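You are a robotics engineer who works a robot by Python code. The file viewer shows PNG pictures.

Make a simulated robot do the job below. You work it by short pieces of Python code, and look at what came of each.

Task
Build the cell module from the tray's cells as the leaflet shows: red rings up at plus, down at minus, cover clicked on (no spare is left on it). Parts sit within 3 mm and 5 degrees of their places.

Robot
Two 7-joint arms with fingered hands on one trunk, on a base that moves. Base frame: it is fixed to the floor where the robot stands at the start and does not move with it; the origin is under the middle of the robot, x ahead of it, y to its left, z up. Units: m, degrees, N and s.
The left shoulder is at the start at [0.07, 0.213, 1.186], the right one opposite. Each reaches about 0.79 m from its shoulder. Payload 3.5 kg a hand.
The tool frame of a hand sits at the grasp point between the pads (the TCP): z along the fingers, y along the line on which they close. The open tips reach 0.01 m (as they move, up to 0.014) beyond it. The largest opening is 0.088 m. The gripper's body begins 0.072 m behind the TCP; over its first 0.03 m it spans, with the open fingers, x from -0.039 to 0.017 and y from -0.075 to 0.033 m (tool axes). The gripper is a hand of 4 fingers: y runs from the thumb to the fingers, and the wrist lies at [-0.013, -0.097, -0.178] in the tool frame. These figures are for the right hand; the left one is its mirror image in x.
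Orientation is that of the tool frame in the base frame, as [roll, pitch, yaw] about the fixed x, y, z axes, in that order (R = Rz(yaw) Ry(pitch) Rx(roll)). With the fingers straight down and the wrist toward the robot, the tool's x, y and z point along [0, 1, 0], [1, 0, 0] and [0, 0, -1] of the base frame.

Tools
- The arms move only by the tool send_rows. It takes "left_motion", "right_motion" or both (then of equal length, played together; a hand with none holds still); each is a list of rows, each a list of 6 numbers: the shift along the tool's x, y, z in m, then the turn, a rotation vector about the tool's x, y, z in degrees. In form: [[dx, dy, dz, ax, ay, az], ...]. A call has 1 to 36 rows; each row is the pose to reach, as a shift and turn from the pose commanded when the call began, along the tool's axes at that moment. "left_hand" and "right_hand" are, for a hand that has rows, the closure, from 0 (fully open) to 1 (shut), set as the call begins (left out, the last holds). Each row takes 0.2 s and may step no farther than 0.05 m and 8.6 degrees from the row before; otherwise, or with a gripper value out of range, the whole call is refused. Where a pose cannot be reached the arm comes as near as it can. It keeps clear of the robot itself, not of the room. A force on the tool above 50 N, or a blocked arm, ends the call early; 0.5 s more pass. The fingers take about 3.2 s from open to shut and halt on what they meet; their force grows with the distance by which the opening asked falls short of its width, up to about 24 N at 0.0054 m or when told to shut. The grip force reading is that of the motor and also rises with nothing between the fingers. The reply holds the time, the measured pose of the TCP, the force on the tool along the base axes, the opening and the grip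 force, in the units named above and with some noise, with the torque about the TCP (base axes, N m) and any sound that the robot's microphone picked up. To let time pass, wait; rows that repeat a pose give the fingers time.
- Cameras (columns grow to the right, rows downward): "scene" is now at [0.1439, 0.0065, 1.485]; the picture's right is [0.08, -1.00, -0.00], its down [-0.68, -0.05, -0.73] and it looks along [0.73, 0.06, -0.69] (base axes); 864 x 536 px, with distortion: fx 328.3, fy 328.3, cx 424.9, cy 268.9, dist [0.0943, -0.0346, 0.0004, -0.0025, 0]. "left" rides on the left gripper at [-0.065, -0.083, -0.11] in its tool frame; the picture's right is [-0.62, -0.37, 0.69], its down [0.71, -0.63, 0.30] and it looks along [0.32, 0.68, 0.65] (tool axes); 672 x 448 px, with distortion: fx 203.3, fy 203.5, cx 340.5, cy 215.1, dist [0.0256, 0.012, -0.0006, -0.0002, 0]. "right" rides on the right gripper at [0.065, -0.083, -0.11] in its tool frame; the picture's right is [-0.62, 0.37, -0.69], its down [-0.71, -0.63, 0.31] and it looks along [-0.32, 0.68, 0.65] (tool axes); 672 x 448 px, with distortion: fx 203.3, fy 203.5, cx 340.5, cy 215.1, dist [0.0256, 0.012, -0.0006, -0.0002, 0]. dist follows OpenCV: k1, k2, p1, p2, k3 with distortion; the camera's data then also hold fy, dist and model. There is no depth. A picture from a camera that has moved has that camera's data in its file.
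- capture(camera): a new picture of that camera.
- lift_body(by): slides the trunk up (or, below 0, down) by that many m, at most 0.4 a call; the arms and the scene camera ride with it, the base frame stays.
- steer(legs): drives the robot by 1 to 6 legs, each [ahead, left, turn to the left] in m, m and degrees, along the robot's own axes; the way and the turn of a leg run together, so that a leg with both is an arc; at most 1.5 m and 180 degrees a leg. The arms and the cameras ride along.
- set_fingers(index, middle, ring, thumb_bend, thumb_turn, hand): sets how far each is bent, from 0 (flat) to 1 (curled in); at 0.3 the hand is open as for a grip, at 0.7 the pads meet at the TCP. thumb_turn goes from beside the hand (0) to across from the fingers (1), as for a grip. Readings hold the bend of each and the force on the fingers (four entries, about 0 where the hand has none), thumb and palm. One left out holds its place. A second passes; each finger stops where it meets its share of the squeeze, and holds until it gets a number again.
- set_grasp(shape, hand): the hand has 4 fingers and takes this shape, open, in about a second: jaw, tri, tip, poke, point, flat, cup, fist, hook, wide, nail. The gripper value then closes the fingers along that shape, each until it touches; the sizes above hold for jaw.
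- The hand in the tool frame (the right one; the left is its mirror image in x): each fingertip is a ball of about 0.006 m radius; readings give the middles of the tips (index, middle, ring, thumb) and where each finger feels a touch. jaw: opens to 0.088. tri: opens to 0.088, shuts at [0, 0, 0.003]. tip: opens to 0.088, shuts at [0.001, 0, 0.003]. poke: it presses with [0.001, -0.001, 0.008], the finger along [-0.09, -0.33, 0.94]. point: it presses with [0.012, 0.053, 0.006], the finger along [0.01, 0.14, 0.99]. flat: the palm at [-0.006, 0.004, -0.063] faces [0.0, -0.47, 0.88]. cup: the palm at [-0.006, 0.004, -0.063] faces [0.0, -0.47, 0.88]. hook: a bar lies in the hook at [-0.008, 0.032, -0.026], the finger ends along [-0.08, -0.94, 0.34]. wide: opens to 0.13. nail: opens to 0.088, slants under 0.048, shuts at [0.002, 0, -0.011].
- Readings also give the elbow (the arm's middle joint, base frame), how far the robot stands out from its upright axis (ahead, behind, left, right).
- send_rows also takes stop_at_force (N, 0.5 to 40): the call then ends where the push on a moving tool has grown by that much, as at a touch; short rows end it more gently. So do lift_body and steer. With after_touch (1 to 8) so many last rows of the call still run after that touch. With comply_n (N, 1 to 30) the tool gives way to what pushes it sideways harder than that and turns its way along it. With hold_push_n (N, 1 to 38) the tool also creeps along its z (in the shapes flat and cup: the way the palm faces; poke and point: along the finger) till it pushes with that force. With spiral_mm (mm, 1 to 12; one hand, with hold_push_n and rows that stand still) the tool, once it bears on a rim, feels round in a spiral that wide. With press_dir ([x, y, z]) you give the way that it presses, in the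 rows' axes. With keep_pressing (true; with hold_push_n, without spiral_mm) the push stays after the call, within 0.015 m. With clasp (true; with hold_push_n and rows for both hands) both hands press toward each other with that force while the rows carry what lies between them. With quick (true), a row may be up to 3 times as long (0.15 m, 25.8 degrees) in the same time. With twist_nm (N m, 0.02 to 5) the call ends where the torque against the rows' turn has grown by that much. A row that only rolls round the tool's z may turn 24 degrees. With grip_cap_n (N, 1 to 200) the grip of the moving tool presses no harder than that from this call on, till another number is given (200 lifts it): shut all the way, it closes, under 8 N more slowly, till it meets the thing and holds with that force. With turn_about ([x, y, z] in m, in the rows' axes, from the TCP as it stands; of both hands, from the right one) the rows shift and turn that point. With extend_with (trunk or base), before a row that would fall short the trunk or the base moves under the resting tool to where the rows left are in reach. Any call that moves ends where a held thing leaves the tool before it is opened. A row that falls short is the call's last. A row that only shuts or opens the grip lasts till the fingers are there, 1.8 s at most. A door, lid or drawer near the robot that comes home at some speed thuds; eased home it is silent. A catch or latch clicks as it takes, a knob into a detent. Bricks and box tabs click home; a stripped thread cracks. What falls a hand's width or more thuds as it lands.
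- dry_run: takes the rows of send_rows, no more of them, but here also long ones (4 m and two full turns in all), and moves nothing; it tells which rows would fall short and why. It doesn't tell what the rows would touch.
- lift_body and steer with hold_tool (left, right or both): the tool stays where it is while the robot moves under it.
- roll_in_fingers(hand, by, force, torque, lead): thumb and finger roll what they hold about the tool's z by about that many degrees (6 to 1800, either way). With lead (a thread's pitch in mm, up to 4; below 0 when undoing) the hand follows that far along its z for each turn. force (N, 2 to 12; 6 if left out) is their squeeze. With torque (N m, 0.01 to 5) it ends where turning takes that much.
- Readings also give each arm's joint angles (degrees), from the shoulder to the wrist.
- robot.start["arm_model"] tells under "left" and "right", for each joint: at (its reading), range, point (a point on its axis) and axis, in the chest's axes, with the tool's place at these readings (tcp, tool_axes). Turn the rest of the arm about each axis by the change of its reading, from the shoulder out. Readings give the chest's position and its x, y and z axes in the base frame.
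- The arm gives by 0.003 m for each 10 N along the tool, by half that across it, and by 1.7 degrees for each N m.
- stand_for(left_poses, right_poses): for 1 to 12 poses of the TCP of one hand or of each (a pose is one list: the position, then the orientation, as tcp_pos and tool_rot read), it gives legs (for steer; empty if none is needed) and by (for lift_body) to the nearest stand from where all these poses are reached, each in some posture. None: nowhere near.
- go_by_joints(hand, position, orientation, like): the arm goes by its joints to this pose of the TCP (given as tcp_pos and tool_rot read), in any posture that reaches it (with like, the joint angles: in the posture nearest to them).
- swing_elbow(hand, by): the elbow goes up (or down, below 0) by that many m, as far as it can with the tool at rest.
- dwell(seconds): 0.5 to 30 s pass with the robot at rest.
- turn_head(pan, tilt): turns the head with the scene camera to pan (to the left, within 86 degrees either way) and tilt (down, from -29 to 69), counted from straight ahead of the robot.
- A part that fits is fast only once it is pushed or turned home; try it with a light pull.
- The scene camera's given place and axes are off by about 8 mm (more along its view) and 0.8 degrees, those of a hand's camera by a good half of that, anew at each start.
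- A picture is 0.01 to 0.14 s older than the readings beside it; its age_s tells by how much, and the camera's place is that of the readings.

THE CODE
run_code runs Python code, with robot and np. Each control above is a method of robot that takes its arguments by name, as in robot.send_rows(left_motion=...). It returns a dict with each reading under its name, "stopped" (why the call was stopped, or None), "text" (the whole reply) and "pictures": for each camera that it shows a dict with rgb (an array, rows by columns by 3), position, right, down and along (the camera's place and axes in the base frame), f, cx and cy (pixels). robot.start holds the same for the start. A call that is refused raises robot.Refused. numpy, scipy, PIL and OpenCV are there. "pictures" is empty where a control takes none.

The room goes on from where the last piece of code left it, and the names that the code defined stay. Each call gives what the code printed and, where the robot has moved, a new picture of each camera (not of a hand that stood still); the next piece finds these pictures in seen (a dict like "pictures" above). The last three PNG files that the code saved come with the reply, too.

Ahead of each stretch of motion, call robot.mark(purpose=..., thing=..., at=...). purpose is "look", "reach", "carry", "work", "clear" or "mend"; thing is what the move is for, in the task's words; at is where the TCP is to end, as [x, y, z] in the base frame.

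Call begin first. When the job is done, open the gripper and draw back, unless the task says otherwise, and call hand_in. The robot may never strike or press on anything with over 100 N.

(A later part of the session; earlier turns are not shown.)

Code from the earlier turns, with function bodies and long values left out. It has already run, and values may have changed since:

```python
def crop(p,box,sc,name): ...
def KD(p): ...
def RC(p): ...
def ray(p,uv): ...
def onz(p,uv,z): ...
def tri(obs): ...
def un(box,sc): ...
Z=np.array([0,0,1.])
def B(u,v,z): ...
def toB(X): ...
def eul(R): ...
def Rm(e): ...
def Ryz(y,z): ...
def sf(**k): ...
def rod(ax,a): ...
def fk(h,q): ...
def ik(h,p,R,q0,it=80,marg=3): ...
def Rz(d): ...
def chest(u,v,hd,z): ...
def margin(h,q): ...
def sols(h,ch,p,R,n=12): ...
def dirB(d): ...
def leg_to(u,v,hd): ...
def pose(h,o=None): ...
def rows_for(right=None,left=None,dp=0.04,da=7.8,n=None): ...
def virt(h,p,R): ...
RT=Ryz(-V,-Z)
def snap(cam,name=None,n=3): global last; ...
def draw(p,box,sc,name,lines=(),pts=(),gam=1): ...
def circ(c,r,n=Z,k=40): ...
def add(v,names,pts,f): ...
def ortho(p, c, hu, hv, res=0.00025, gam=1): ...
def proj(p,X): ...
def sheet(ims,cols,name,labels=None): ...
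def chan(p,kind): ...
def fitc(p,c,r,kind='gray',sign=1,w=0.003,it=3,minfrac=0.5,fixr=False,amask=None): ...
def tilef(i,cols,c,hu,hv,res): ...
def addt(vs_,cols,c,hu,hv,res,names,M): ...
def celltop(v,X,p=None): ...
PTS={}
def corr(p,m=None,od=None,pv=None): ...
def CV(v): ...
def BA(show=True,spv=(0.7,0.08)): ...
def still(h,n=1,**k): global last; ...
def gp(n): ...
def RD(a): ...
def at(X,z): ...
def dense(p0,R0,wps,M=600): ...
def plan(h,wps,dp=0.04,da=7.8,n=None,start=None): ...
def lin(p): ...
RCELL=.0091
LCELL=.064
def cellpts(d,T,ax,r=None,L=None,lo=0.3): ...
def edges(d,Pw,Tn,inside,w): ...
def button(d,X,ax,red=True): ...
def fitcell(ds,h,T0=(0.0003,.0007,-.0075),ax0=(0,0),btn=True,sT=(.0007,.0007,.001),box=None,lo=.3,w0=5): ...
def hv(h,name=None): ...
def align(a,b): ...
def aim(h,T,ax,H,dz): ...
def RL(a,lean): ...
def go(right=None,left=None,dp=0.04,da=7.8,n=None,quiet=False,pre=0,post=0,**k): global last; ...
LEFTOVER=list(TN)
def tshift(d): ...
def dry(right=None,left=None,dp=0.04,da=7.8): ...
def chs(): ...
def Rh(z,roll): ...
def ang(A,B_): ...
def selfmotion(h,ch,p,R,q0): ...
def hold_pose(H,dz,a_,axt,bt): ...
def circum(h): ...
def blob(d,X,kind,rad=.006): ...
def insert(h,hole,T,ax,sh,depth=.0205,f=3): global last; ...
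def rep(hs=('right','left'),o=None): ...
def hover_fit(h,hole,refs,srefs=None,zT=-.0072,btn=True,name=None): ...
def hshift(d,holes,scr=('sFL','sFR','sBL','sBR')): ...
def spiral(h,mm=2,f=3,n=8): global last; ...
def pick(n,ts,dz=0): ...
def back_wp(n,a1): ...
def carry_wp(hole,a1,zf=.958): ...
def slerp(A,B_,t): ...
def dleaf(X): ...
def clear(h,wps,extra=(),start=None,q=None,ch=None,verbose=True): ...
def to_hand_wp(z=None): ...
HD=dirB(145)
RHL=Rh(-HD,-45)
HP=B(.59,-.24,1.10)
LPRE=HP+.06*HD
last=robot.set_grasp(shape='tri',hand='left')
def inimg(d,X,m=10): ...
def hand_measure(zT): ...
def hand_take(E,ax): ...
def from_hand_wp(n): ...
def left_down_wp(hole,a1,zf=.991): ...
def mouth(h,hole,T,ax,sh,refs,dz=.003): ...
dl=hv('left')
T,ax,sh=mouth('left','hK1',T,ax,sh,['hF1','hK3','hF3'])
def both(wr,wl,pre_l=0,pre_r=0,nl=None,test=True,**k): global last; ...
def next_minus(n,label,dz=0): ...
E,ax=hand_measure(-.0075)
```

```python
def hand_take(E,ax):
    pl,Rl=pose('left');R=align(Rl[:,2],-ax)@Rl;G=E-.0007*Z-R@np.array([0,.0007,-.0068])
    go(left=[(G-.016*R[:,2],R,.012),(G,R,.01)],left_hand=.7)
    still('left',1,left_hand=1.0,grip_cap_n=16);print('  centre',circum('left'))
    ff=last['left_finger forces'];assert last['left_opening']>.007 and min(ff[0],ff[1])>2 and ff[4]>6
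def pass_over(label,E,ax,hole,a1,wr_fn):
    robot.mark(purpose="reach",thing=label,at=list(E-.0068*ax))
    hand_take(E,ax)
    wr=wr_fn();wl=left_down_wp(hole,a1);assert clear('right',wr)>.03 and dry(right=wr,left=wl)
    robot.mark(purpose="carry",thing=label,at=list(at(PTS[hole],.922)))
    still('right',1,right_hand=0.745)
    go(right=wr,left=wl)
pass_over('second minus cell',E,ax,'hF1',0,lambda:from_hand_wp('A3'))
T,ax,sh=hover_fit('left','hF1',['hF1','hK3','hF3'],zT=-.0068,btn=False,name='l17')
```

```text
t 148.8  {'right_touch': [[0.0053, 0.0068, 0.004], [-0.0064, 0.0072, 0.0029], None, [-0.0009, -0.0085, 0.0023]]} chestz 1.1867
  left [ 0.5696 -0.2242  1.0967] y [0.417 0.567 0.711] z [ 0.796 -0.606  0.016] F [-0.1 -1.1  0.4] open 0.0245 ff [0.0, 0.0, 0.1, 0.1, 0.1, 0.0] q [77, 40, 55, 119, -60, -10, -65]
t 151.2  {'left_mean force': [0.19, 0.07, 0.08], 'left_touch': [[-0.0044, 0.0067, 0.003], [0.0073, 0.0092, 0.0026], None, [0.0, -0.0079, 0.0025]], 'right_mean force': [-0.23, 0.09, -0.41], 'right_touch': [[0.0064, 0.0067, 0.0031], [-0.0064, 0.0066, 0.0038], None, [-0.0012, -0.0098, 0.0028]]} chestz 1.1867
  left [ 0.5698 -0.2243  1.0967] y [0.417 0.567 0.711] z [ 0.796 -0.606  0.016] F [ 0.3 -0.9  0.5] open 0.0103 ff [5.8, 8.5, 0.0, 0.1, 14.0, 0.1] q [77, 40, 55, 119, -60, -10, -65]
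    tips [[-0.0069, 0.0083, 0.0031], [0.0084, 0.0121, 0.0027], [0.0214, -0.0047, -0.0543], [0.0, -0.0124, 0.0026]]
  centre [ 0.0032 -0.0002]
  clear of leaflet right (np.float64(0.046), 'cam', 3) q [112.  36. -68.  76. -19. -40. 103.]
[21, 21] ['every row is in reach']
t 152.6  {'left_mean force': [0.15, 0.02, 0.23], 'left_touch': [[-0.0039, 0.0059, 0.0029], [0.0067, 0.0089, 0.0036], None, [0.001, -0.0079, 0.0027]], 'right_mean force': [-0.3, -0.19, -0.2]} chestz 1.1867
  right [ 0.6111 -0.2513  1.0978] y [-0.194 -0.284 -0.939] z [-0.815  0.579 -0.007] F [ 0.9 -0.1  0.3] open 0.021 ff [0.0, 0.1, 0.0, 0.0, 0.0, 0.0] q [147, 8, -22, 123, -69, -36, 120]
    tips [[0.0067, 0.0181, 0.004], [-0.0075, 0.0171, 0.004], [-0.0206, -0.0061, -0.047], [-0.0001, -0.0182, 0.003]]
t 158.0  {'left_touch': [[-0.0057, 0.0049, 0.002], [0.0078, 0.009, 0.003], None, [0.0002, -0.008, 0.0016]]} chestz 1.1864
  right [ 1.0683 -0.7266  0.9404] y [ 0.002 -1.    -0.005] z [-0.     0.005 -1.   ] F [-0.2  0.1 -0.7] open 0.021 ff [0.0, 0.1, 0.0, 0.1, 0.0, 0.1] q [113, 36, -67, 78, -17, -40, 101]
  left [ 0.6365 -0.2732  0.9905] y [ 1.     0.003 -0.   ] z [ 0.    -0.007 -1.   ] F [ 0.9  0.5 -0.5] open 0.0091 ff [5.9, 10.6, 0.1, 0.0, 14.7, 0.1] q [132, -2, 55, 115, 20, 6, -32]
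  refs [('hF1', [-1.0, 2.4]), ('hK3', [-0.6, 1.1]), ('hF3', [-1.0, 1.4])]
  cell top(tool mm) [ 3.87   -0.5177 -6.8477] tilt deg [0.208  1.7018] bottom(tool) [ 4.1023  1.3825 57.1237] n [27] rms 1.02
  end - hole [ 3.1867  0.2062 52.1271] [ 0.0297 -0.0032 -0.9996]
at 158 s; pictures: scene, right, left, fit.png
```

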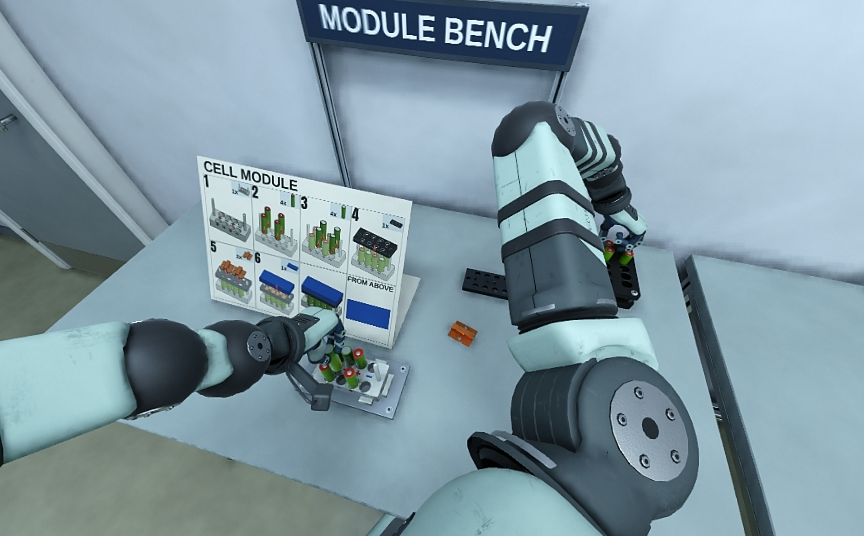

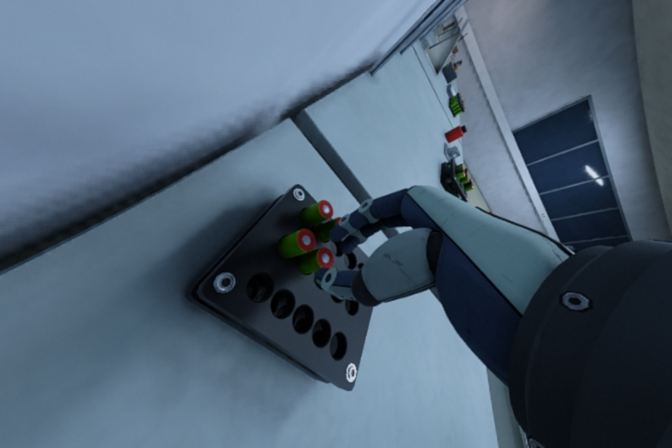

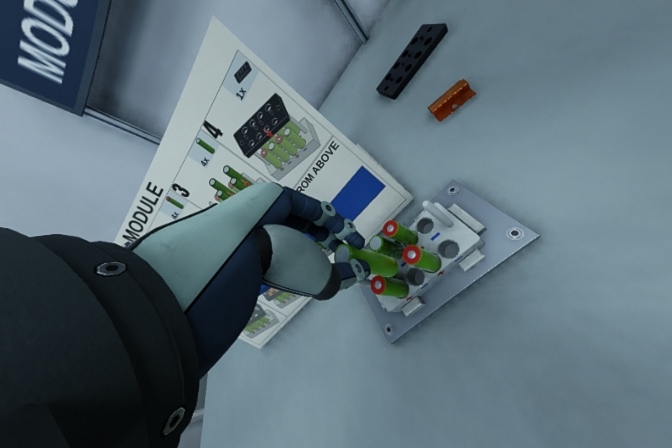

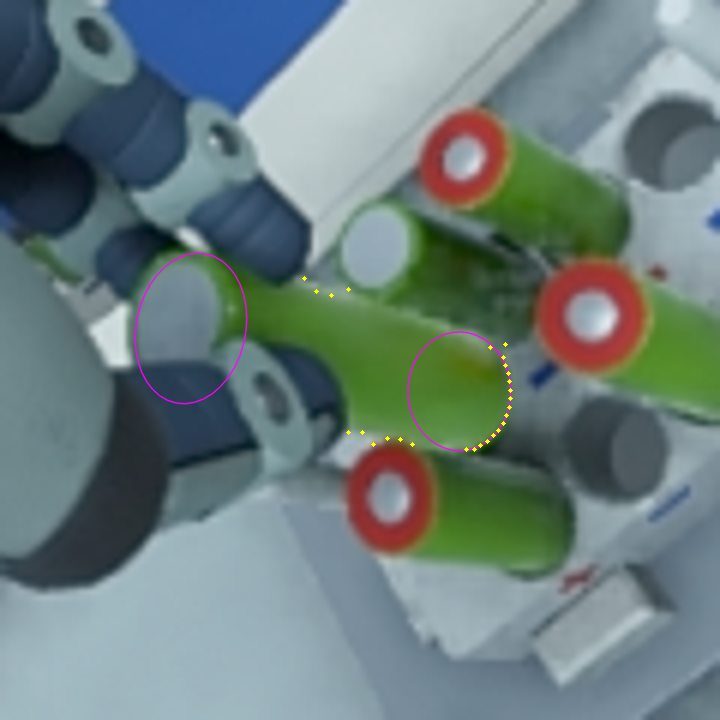

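```python
sh=B(-.001,.0021,0)
T,ax,sh=mouth('left','hF1',T,ax,sh,['hK3','hF3'])
ds=corr(snap('scene'));shs=hshift(ds,['hF3'],('sFL','sFR','sBR'));ds=dict(ds,position=ds['position']-shs+sh)
draw(ds,(305,345,370,400),14,'a.png',[circ(T+ax*LCELL,RCELL,ax)],gam=.7)
```

```text
t 159.9  {'left_touch': [[-0.0052, 0.0052, 0.0019], [0.0073, 0.0092, 0.0045], None, [0.001, -0.008, 0.0027]]} chestz 1.1864
  left [ 0.637  -0.2737  0.9426] y [ 1.     0.003 -0.031] z [-0.031 -0.002 -1.   ] F [0.6 0.3 0.3] open 0.0081 ff [6.4, 10.2, 0.1, 0.0, 14.8, 0.0] q [126, -6, 52, 113, 19, 10, -34]
  refs [('hK3', [-0.0, 1.3]), ('hF3', [-0.4, 1.6])]
  end - hole [ 1.0733 -0.0614  4.232 ] [-0.0017  0.0019 -1.    ]
  refs [('hF3', [-0.1, 0.6]), ('sFR', [0.6, 0.3]), ('sBR', [0.4, 0.2])]
at 160 s; pictures: scene, left, fit.png, a.png
```

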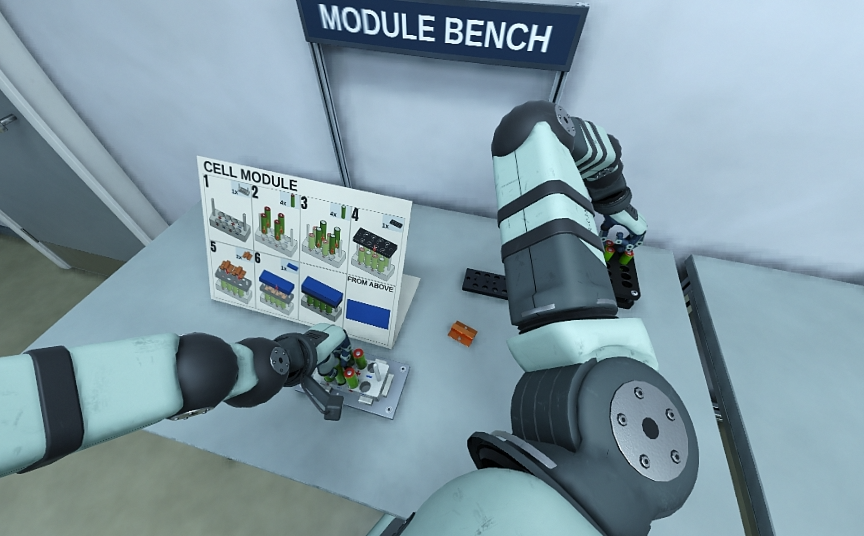

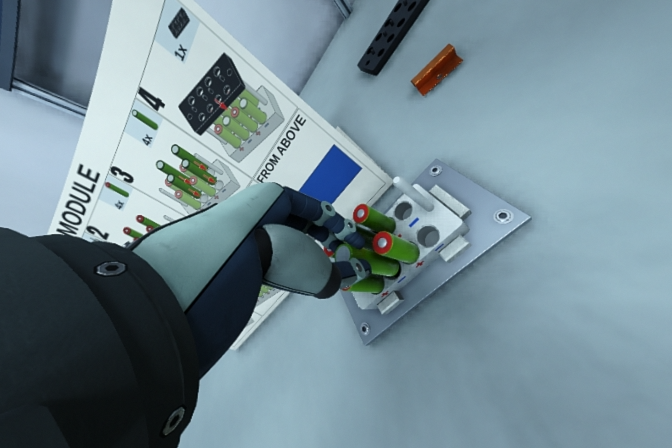

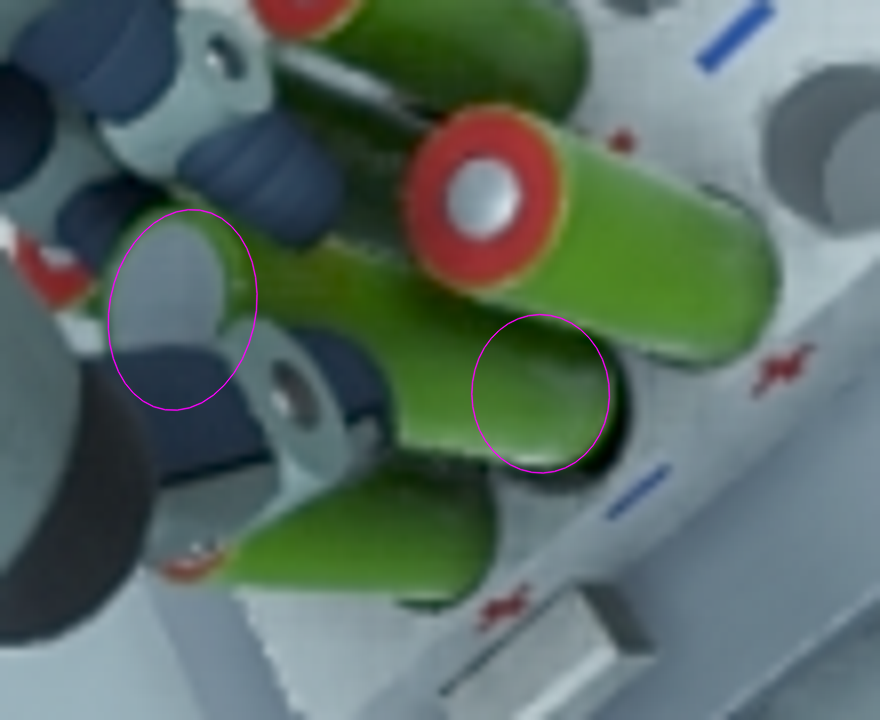

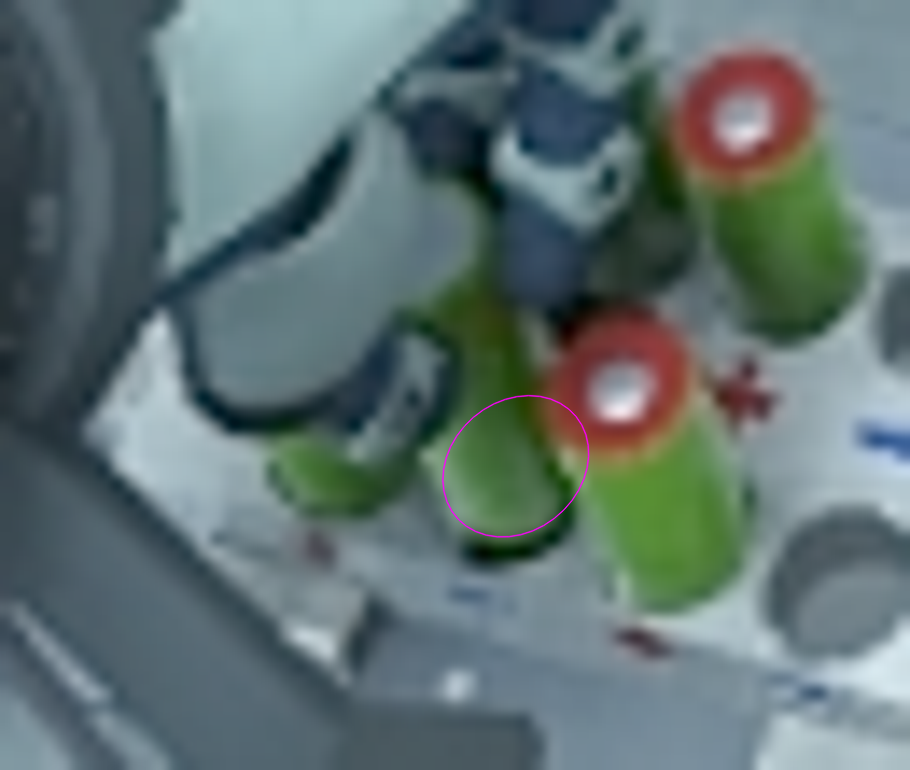

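```python
insert('left','hF1',T+B(.0003,-.0002,0),ax,sh,depth=.014,f=5)
```

```text
t 161.6  {'left_touch': [[-0.0051, 0.0043, 0.0015], [0.0069, 0.0088, 0.0039], None, [0.0003, -0.008, 0.0025]]} chestz 1.1864
  left [ 0.6349 -0.2726  0.9248] y [ 1.     0.005 -0.03 ] z [-0.03  -0.004 -1.   ] F [0.9 0.8 0.3] open 0.0081 ff [6.7, 10.5, 0.1, 0.0, 14.7, 0.1] q [124, -7, 50, 112, 17, 13, -36]
  depth mm 13.568008118298724
at 162 s; pictures: scene, left
```

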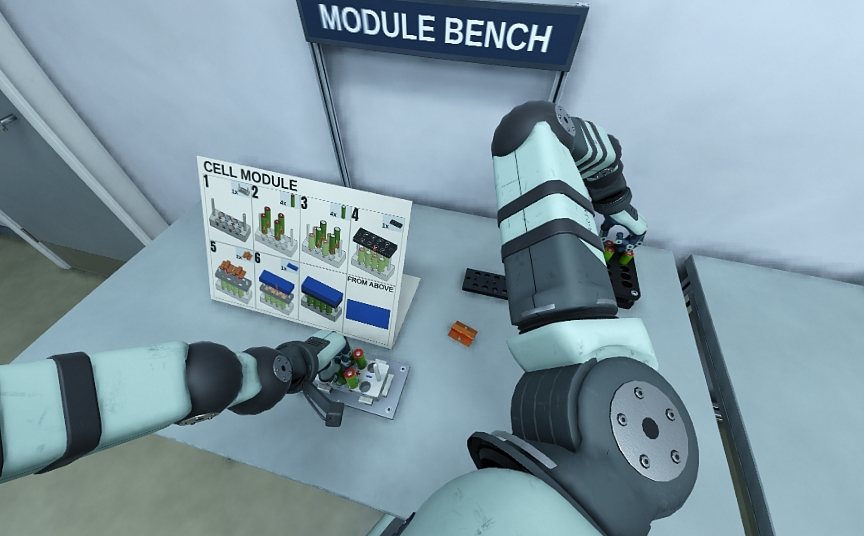

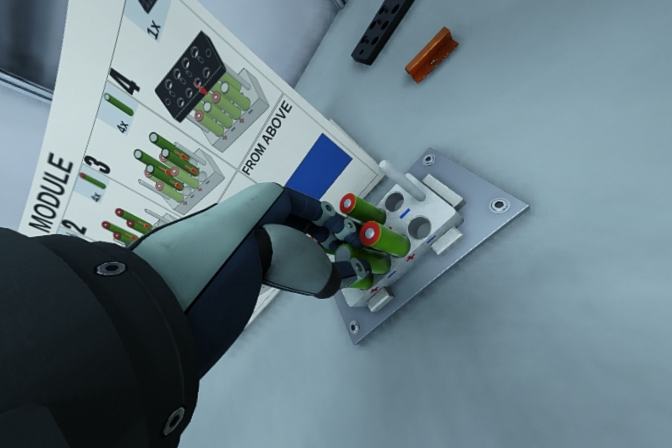

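```python
next_minus('A3','third minus cell',dz=.002)
E,ax=hand_measure(-.0062)
```

```text
tray [('A3', [-0.3, 1.2]), ('A4', [-0.0, 1.3]), ('B3', [1.0, -0.4]), ('B4', [-0.1, 1.0])]
t 162.9  {'left_touch': [None, [0.0051, 0.0352, -0.0042], None, None], 'right_touch': [None, [-0.0039, 0.0342, -0.0069], None, None]} chestz 1.1854
  right [ 1.0677 -0.7287  0.9164] y [ 0.    -1.     0.005] z [ 0.    -0.005 -1.   ] F [-1.4  2.6  3.1] open 0.0211 ff [0.0, 3.4, 0.1, 0.1, 0.1, 0.1] q [110, 37, -64, 76, -15, -39, 102]
  left [ 0.6337 -0.2713  0.9254] y [ 1.     0.007 -0.03 ] z [-0.03  -0.004 -1.   ] F [-2.2  1.1  0.8] open 0.0231 ff [0.1, 2.6, 0.1, 0.0, 0.0, 0.0] q [124, -7, 50, 112, 17, 13, -35]
t 164.4  {'left_mean force': [-2.77, 1.54, 1.7], 'left_touch': [None, [0.0039, 0.0349, -0.0034], None, None], 'right_mean force': [-0.65, 0.93, 0.72], 'right_touch': [[0.0062, 0.0067, 0.0029], [-0.0064, 0.0077, 0.0025], None, [-0.0013, -0.0079, 0.0016]]} chestz 1.186
  right [ 1.0678 -0.7292  0.914 ] y [ 0.    -1.     0.003] z [-0.002 -0.003 -1.   ] F [-0.2  1.1 -0.1] open 0.01 ff [6.7, 6.1, 0.0, 0.1, 14.1, 0.1] q [110, 37, -64, 77, -15, -39, 102]
    tips [[0.0074, 0.0103, 0.0031], [-0.0084, 0.0111, 0.0028], [-0.0217, -0.006, -0.05], [0.0001, -0.012, 0.0023]]
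  centre [-0.001   0.0003]
  clear of leaflet right (np.float64(0.074), 'cam', 18) q [146.   5. -24. 123. -74. -35. 121.]
t 170.2  {'right_touch': [[0.0049, 0.0092, 0.0036], [-0.006, 0.0088, 0.0034], None, [-0.0013, -0.0078, 0.0019]]} chestz 1.1858
  right [ 0.6088 -0.2568  1.101 ] y [-0.19  -0.282 -0.94 ] z [-0.821  0.571 -0.005] F [ 0.2 -0.4 -0.4] open 0.0099 ff [12.5, 9.9, 0.0, 0.0, 15.5, 0.0] q [148, 8, -22, 124, -68, -36, 119]
  left [ 0.5412 -0.2051  1.0997] y [0.411 0.58  0.703] z [ 0.816 -0.577 -0.001] F [-0.8 -0.2  0. ] open 0.0224 ff [0.0, 0.0, 0.0, 0.0, 0.0, 0.0] q [80, 47, 52, 122, -60, -11, -65]
  cell top(tool mm) [-1.4865  1.5883 -6.4183] tilt deg [ 0.1342 -2.1427] bottom(tool) [-1.3367 -0.8035 57.5368] n [41] rms 0.5
  refs [('sFL', [-0.1, 0.5]), ('sFR', [0.4, 0.4]), ('sBR', [0.4, 0.1])]
  cell top(tool mm) [-1.6065  1.6827 -7.8925] tilt deg [ 0.5779 -2.5671] bottom(tool) [-0.9617 -1.1817 56.0401] n [40, 47] rms 0.9
  end [ 0.561  -0.2248  1.1019] [ 0.5625 -0.2252  1.1022] [-0.8064  0.5905  0.0337]
at 170 s; pictures: scene, right, left, fit.png, a.png
```

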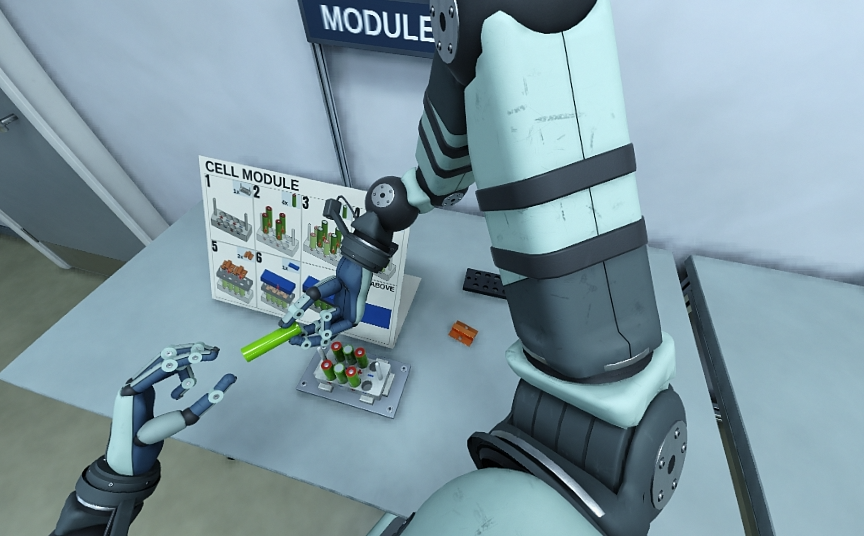

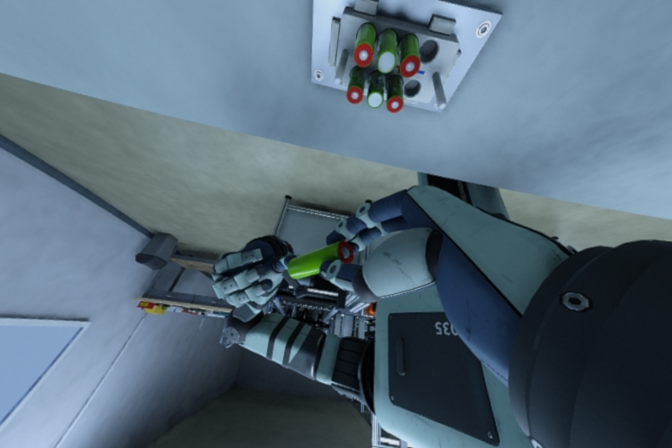

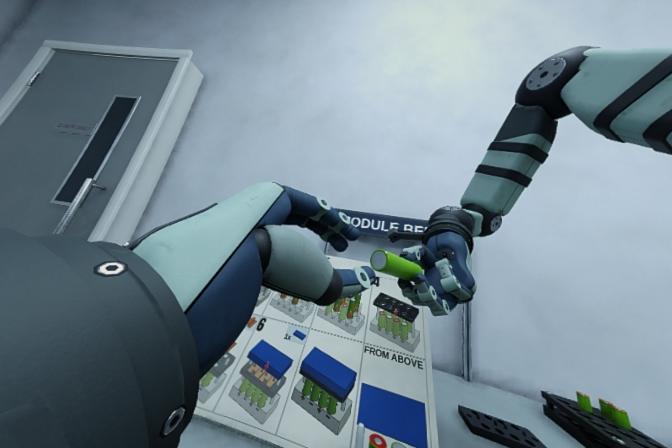

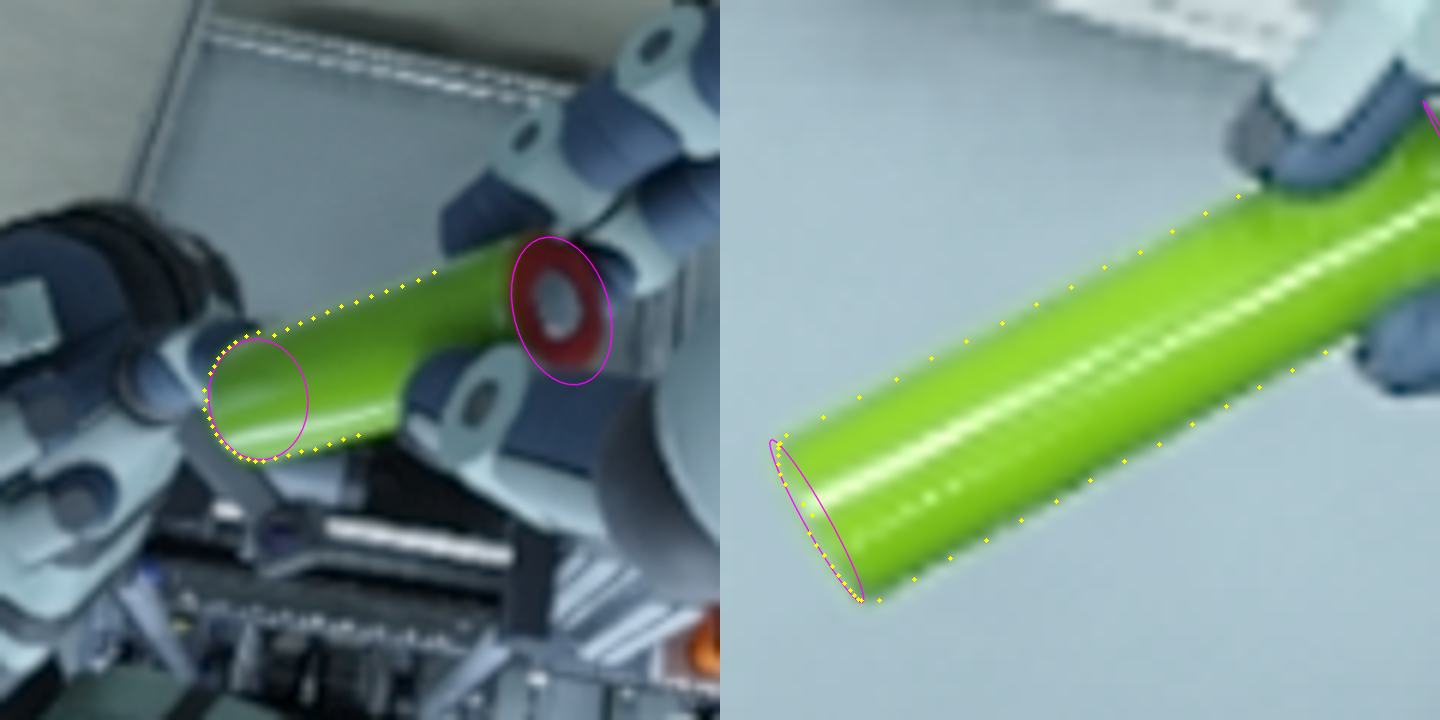

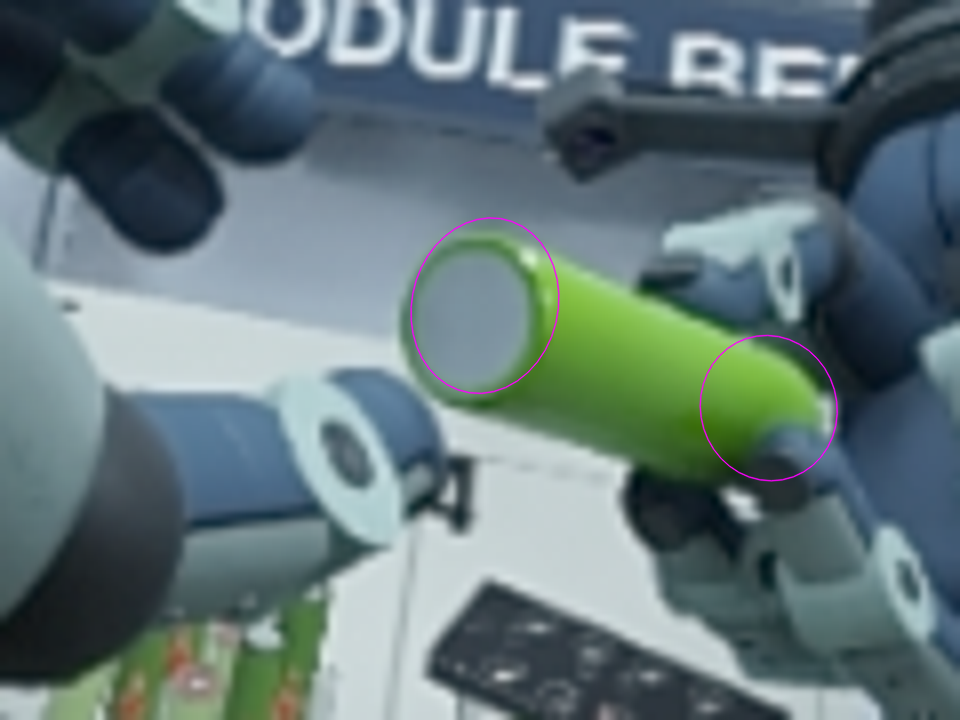

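```python
def hand_take(E,ax):
    pl,Rl=pose('left');R=align(Rl[:,2],-ax)@Rl;G=E-.0007*Z-R@np.array([-.0014,.0012,-.0062])
    go(left=[(G-.016*R[:,2],R,.012),(G,R,.01)],left_hand=.72)
    still('left',1,left_hand=1.0,grip_cap_n=16);print('  centre',circum('left'))
    ff=last['left_finger forces'];assert last['left_opening']>.007 and min(ff[0],ff[1])>2 and ff[4]>6
pass_over('third minus cell',E,ax,'hF3',8,lambda:from_hand_wp('B3'))
T,ax,sh=hover_fit('left','hF3',['hK3','hF3'],zT=-.007,btn=False,name='l18')
dry(left=[(at(PTS['hF3'],.918),RD(8))])
```

```text
t 171.7  {'right_touch': [[0.0051, 0.0087, 0.0047], [-0.0057, 0.0079, 0.004], None, [-0.001, -0.0071, 0.0021]]} chestz 1.1858
  left [ 0.5685 -0.2288  1.0994] y [0.434 0.564 0.703] z [ 0.808 -0.588 -0.027] F [-0.3  0.2 -0.7] open 0.0243 ff [0.0, 0.1, 0.0, 0.0, 0.0, 0.0] q [79, 42, 55, 123, -57, -7, -68]
t 173.9  {'left_mean force': [0.35, 0.37, 0.13], 'left_touch': [[-0.0072, 0.0087, 0.003], [0.006, 0.0081, 0.0041], None, [0.001, -0.007, 0.0025]], 'right_mean force': [-0.27, -0.4, -0.62], 'right_touch': [[0.0065, 0.0073, 0.003], [-0.0049, 0.0088, 0.0036], None, [-0.0015, -0.008, 0.0035]]} chestz 1.1858
  left [ 0.5681 -0.2292  1.0998] y [0.434 0.564 0.703] z [ 0.808 -0.588 -0.027] F [ 1.5  0.5 -0.6] open 0.0102 ff [7.1, 5.4, 0.0, 0.1, 12.3, 0.0] q [79, 42, 55, 123, -57, -7, -68]
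    tips [[-0.008, 0.012, 0.0034], [0.0081, 0.0111, 0.0029], [0.0209, -0.005, -0.0552], [0.001, -0.0113, 0.0018]]
  centre [-0.0005  0.0011]
  clear of leaflet right (np.float64(0.049), 'cam', 3) q [113.  41. -69.  74. -18. -39.  98.]
[22, 22] ['every row is in reach']
t 175.4  {'left_mean force': [0.12, 0.33, 0.19], 'left_touch': [[-0.0068, 0.0087, 0.0021], [0.0069, 0.0084, 0.0038], None, [0.0007, -0.0068, 0.0022]], 'right_mean force': [-0.24, -0.12, -0.25]} chestz 1.1858
  right [ 0.6088 -0.2569  1.1015] y [-0.194 -0.276 -0.941] z [-0.821  0.571  0.002] F [ 0.   0.4 -0.7] open 0.0254 ff [0.0, 0.1, 0.0, 0.0, 0.0, 0.0] q [148, 8, -22, 124, -68, -36, 119]
    tips [[0.0085, 0.017, 0.003], [-0.0075, 0.0182, 0.0026], [-0.0205, -0.0048, -0.0472], [0.0001, -0.0182, 0.0016]]
t 181.1  {'left_touch': [[-0.0057, 0.0092, 0.0031], [0.0033, 0.0082, 0.0046], None, [0.0003, -0.008, 0.002]]} chestz 1.1863
  right [ 1.0683 -0.7697  0.9415] y [-0.002 -1.     0.002] z [-0.002 -0.002 -1.   ] F [-0.9 -0.  -0.9] open 0.0249 ff [0.1, 0.0, 0.1, 0.0, 0.1, 0.0] q [115, 40, -69, 76, -15, -39, 97]
  left [ 0.6359 -0.3167  0.9929] y [ 0.99   0.141 -0.002] z [-0.002  0.003 -1.   ] F [-0.3 -1.   0.4] open 0.0106 ff [13.0, 10.6, 0.0, 0.1, 16.0, 0.1] q [138, -11, 60, 119, 26, 11, -12]
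  refs [('hF3', [-0.3, 1.6]), ('sFR', [-0.9, 1.8]), ('sBL', [1.3, -0.6]), ('sBR', [-0.1, 1.9])]
  cell top(tool mm) [-1.1333  0.0576 -7.5027] tilt deg [-2.2011 -0.8804] bottom(tool) [-3.5899 -0.9249 56.4426] n [34] rms 0.83
  end - hole [-0.5009 -5.4537 55.1482] [-0.012  -0.037  -0.9992]
[2] ['every row is in reach']
at 181 s; pictures: scene, right, left, fit.png
```

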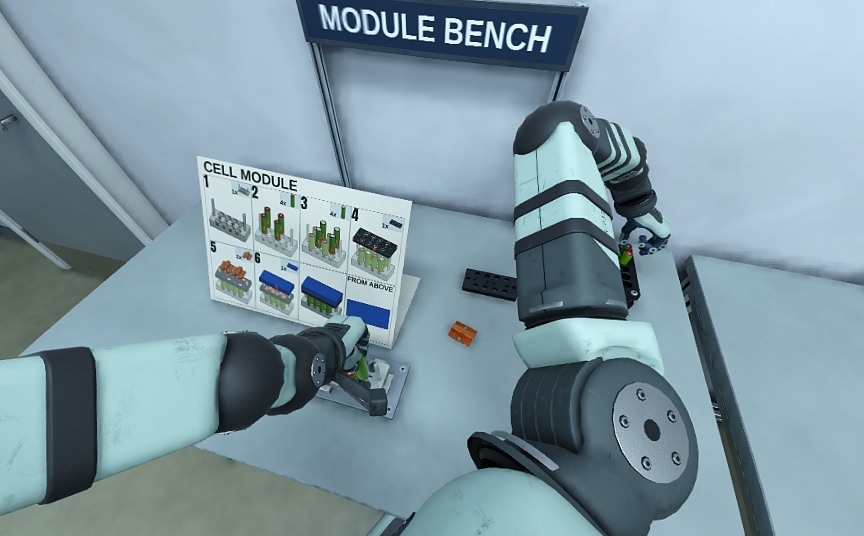

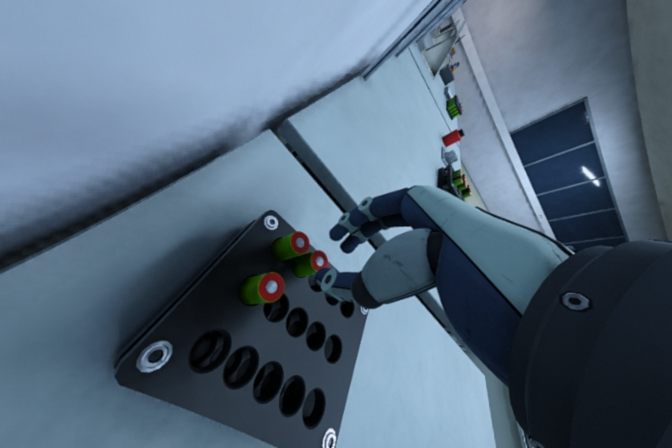

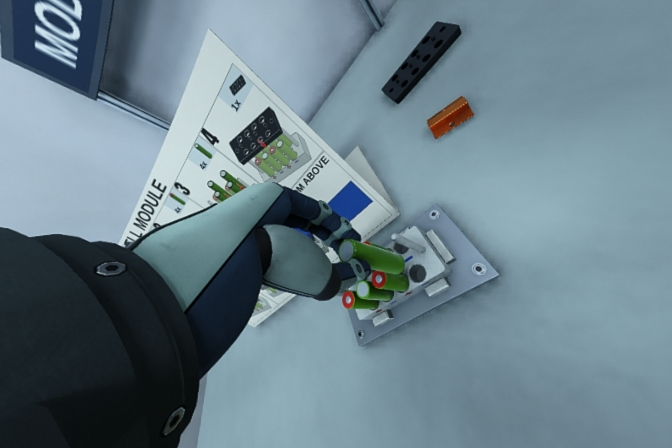

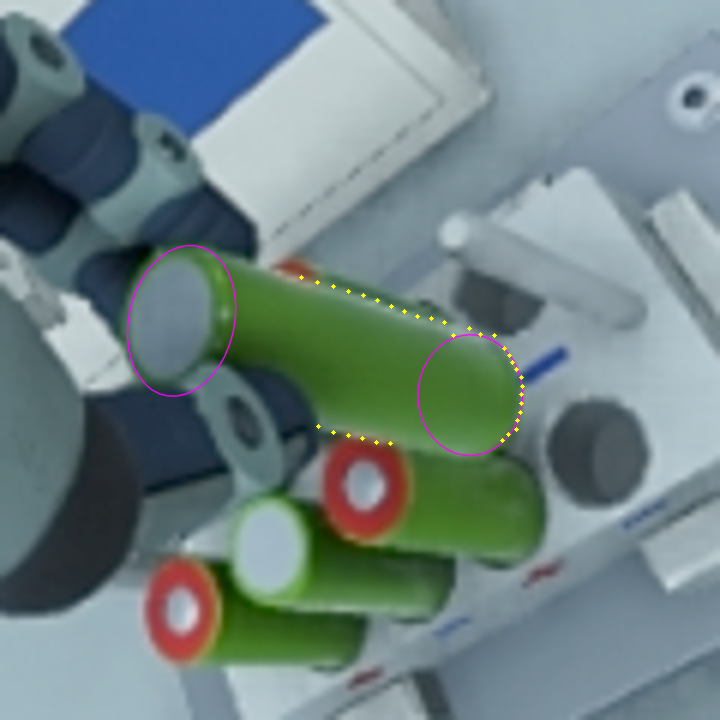

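```python
sh=B(-.0003,.0016,0)
T,ax,sh=mouth('left','hF3',T,ax,sh,['hK3'])
```

```text
t 183.0  {'left_touch': [[-0.0061, 0.0085, 0.0035], [0.0036, 0.0086, 0.0056], None, [0.0, -0.0075, 0.0026]]} chestz 1.1858
  left [ 0.6368 -0.3146  0.9394] y [0.99  0.142 0.014] z [ 0.008  0.04  -0.999] F [ 0.5 -1.2  0.2] open 0.0105 ff [11.0, 8.8, 0.0, 0.0, 15.3, 0.1] q [128, -14, 58, 118, 30, 21, -16]
  refs [('sFL', [-0.4, 1.5]), ('sFR', [0.0, 1.0]), ('sBR', [0.1, 0.7])]
  end - hole [ 0.672  -0.7071  1.555 ] [-0.0014 -0.0002 -1.    ]
at 183 s; pictures: scene, left, fit.png
```

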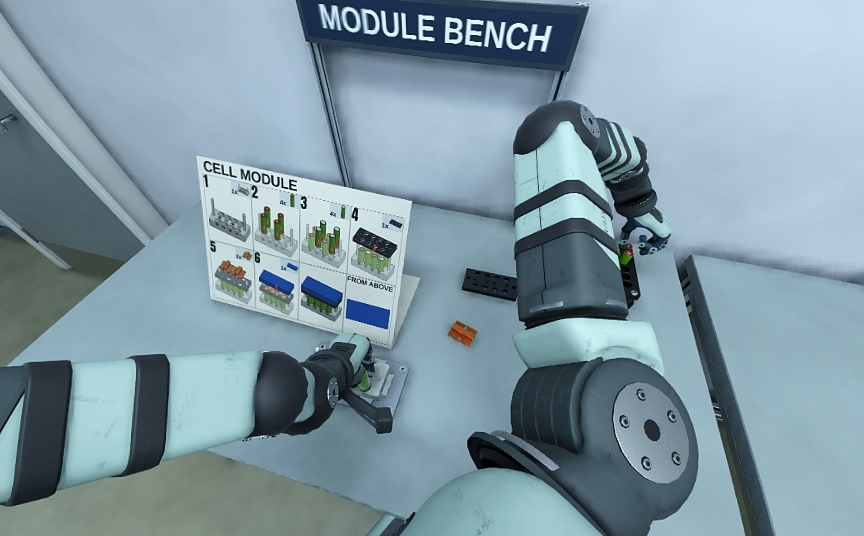

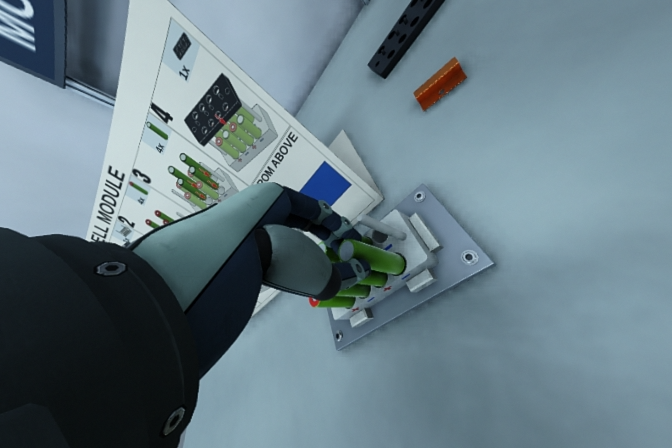

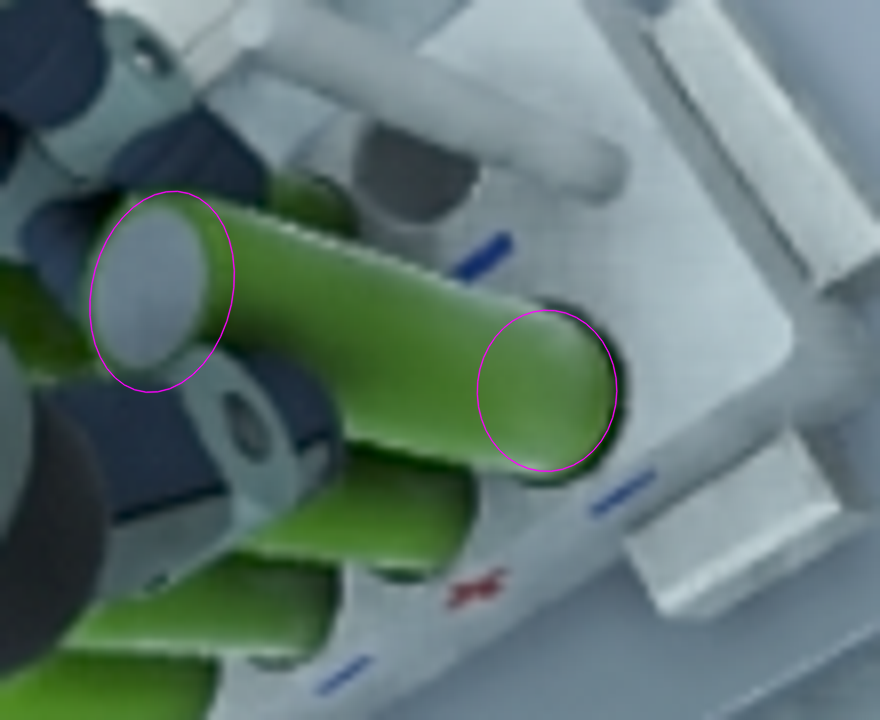

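```python
insert('left','hF3',T+B(-.0003,.0003,0),ax,sh,depth=.017,f=5)
if pose('left')[0][2]<.926:
    next_minus('B3','fourth minus cell')
    E,ax=hand_measure(-.007)
```

```text
t 184.6  {'left_touch': [[-0.0061, 0.0093, 0.0031], [0.0037, 0.0073, 0.0043], None, [-0.0004, -0.0082, 0.0013]]} chestz 1.1859
  left [ 0.6348 -0.3137  0.9228] y [0.99  0.142 0.014] z [ 0.008  0.04  -0.999] F [ 0.6 -0.8 -0.5] open 0.0104 ff [11.6, 7.6, 0.0, 0.0, 14.9, 0.0] q [122, -13, 58, 117, 33, 24, -18]
  depth mm 15.044956541506282
  tray [('A4', [1.5, 0.5]), ('B3', [1.0, 1.4]), ('B4', [1.4, 1.0])]
t 186.1  {} chestz 1.1859
  right [ 1.0677 -0.7672  0.9143] y [-0.002 -1.     0.002] z [-0.002 -0.002 -1.   ] F [0.1 0.2 0.6] open 0.0249 ff [0.0, 0.1, 0.0, 0.1, 0.0, 0.0] q [111, 42, -65, 75, -14, -37, 98]
  left [ 0.6348 -0.3136  0.9232] y [0.99  0.142 0.016] z [ 0.01   0.04  -0.999] F [ 0.3 -0.7 -0.1] open 0.0219 ff [0.0, 0.1, 0.1, 0.0, 0.1, 0.0] q [122, -13, 58, 117, 33, 24, -18]
t 187.8  {'left_mean force': [-0.37, -0.26, -0.11], 'right_mean force': [0.2, -0.27, 0.29], 'right_touch': [[0.0054, 0.0078, 0.0034], [-0.0062, 0.0072, 0.0034], None, [-0.0002, -0.0091, 0.0019]]} chestz 1.1859
  right [ 1.0673 -0.7676  0.9145] y [-0.002 -1.     0.002] z [-0.002 -0.002 -1.   ] F [-0.3 -0.1  0.4] open 0.0121 ff [3.5, 5.7, 0.0, 0.1, 9.5, 0.0] q [111, 42, -65, 75, -14, -37, 98]
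    tips [[0.0081, 0.0108, 0.003], [-0.0075, 0.0113, 0.0028], [-0.0213, -0.0063, -0.0507], [0.0002, -0.0131, 0.0021]]
  centre [-0.     -0.0002]
  clear of leaflet right (np.float64(0.072), 'cam', 18) q [147.   7. -22. 123. -71. -35. 121.]
t 193.8  {'right_touch': [[0.0056, 0.0075, 0.0025], [-0.0059, 0.0067, 0.0048], None, [0.0002, -0.0094, 0.0021]]} chestz 1.1857
  right [ 0.6108 -0.256   1.0963] y [-0.191 -0.284 -0.94 ] z [-0.821  0.571 -0.005] F [-0.4 -0.5 -1.2] open 0.0105 ff [6.6, 9.4, 0.1, 0.0, 14.4, 0.0] q [147, 8, -22, 124, -68, -36, 119]
  left [ 0.543  -0.2035  1.0979] y [0.407 0.579 0.707] z [ 0.818 -0.575  0.   ] F [-0.4 -0.4 -0.5] open 0.0217 ff [0.0, 0.0, 0.1, 0.0, 0.1, 0.1] q [75, 49, 60, 122, -54, -13, -66]
  cell top(tool mm) [-0.7012  0.0797 -6.9901] tilt deg [ 1.3905 -0.7204] bottom(tool) [ 0.8514 -0.7246 56.986 ] n [38] rms 0.86
  refs [('sFL', [0.0, 0.5]), ('sFR', [0.4, 0.2]), ('sBR', [0.6, 0.1])]
  cell top(tool mm) [-0.4943 -0.1684 -7.8102] tilt deg [ 1.3625 -0.6497] bottom(tool) [ 1.0271 -0.8939 56.1676] n [39, 48] rms 0.74
  end [ 0.5646 -0.2226  1.0964] [ 0.5654 -0.2229  1.0965] [-0.8059  0.592  -0.0024]
at 194 s; pictures: scene, right, left, fit.png, a.png
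```

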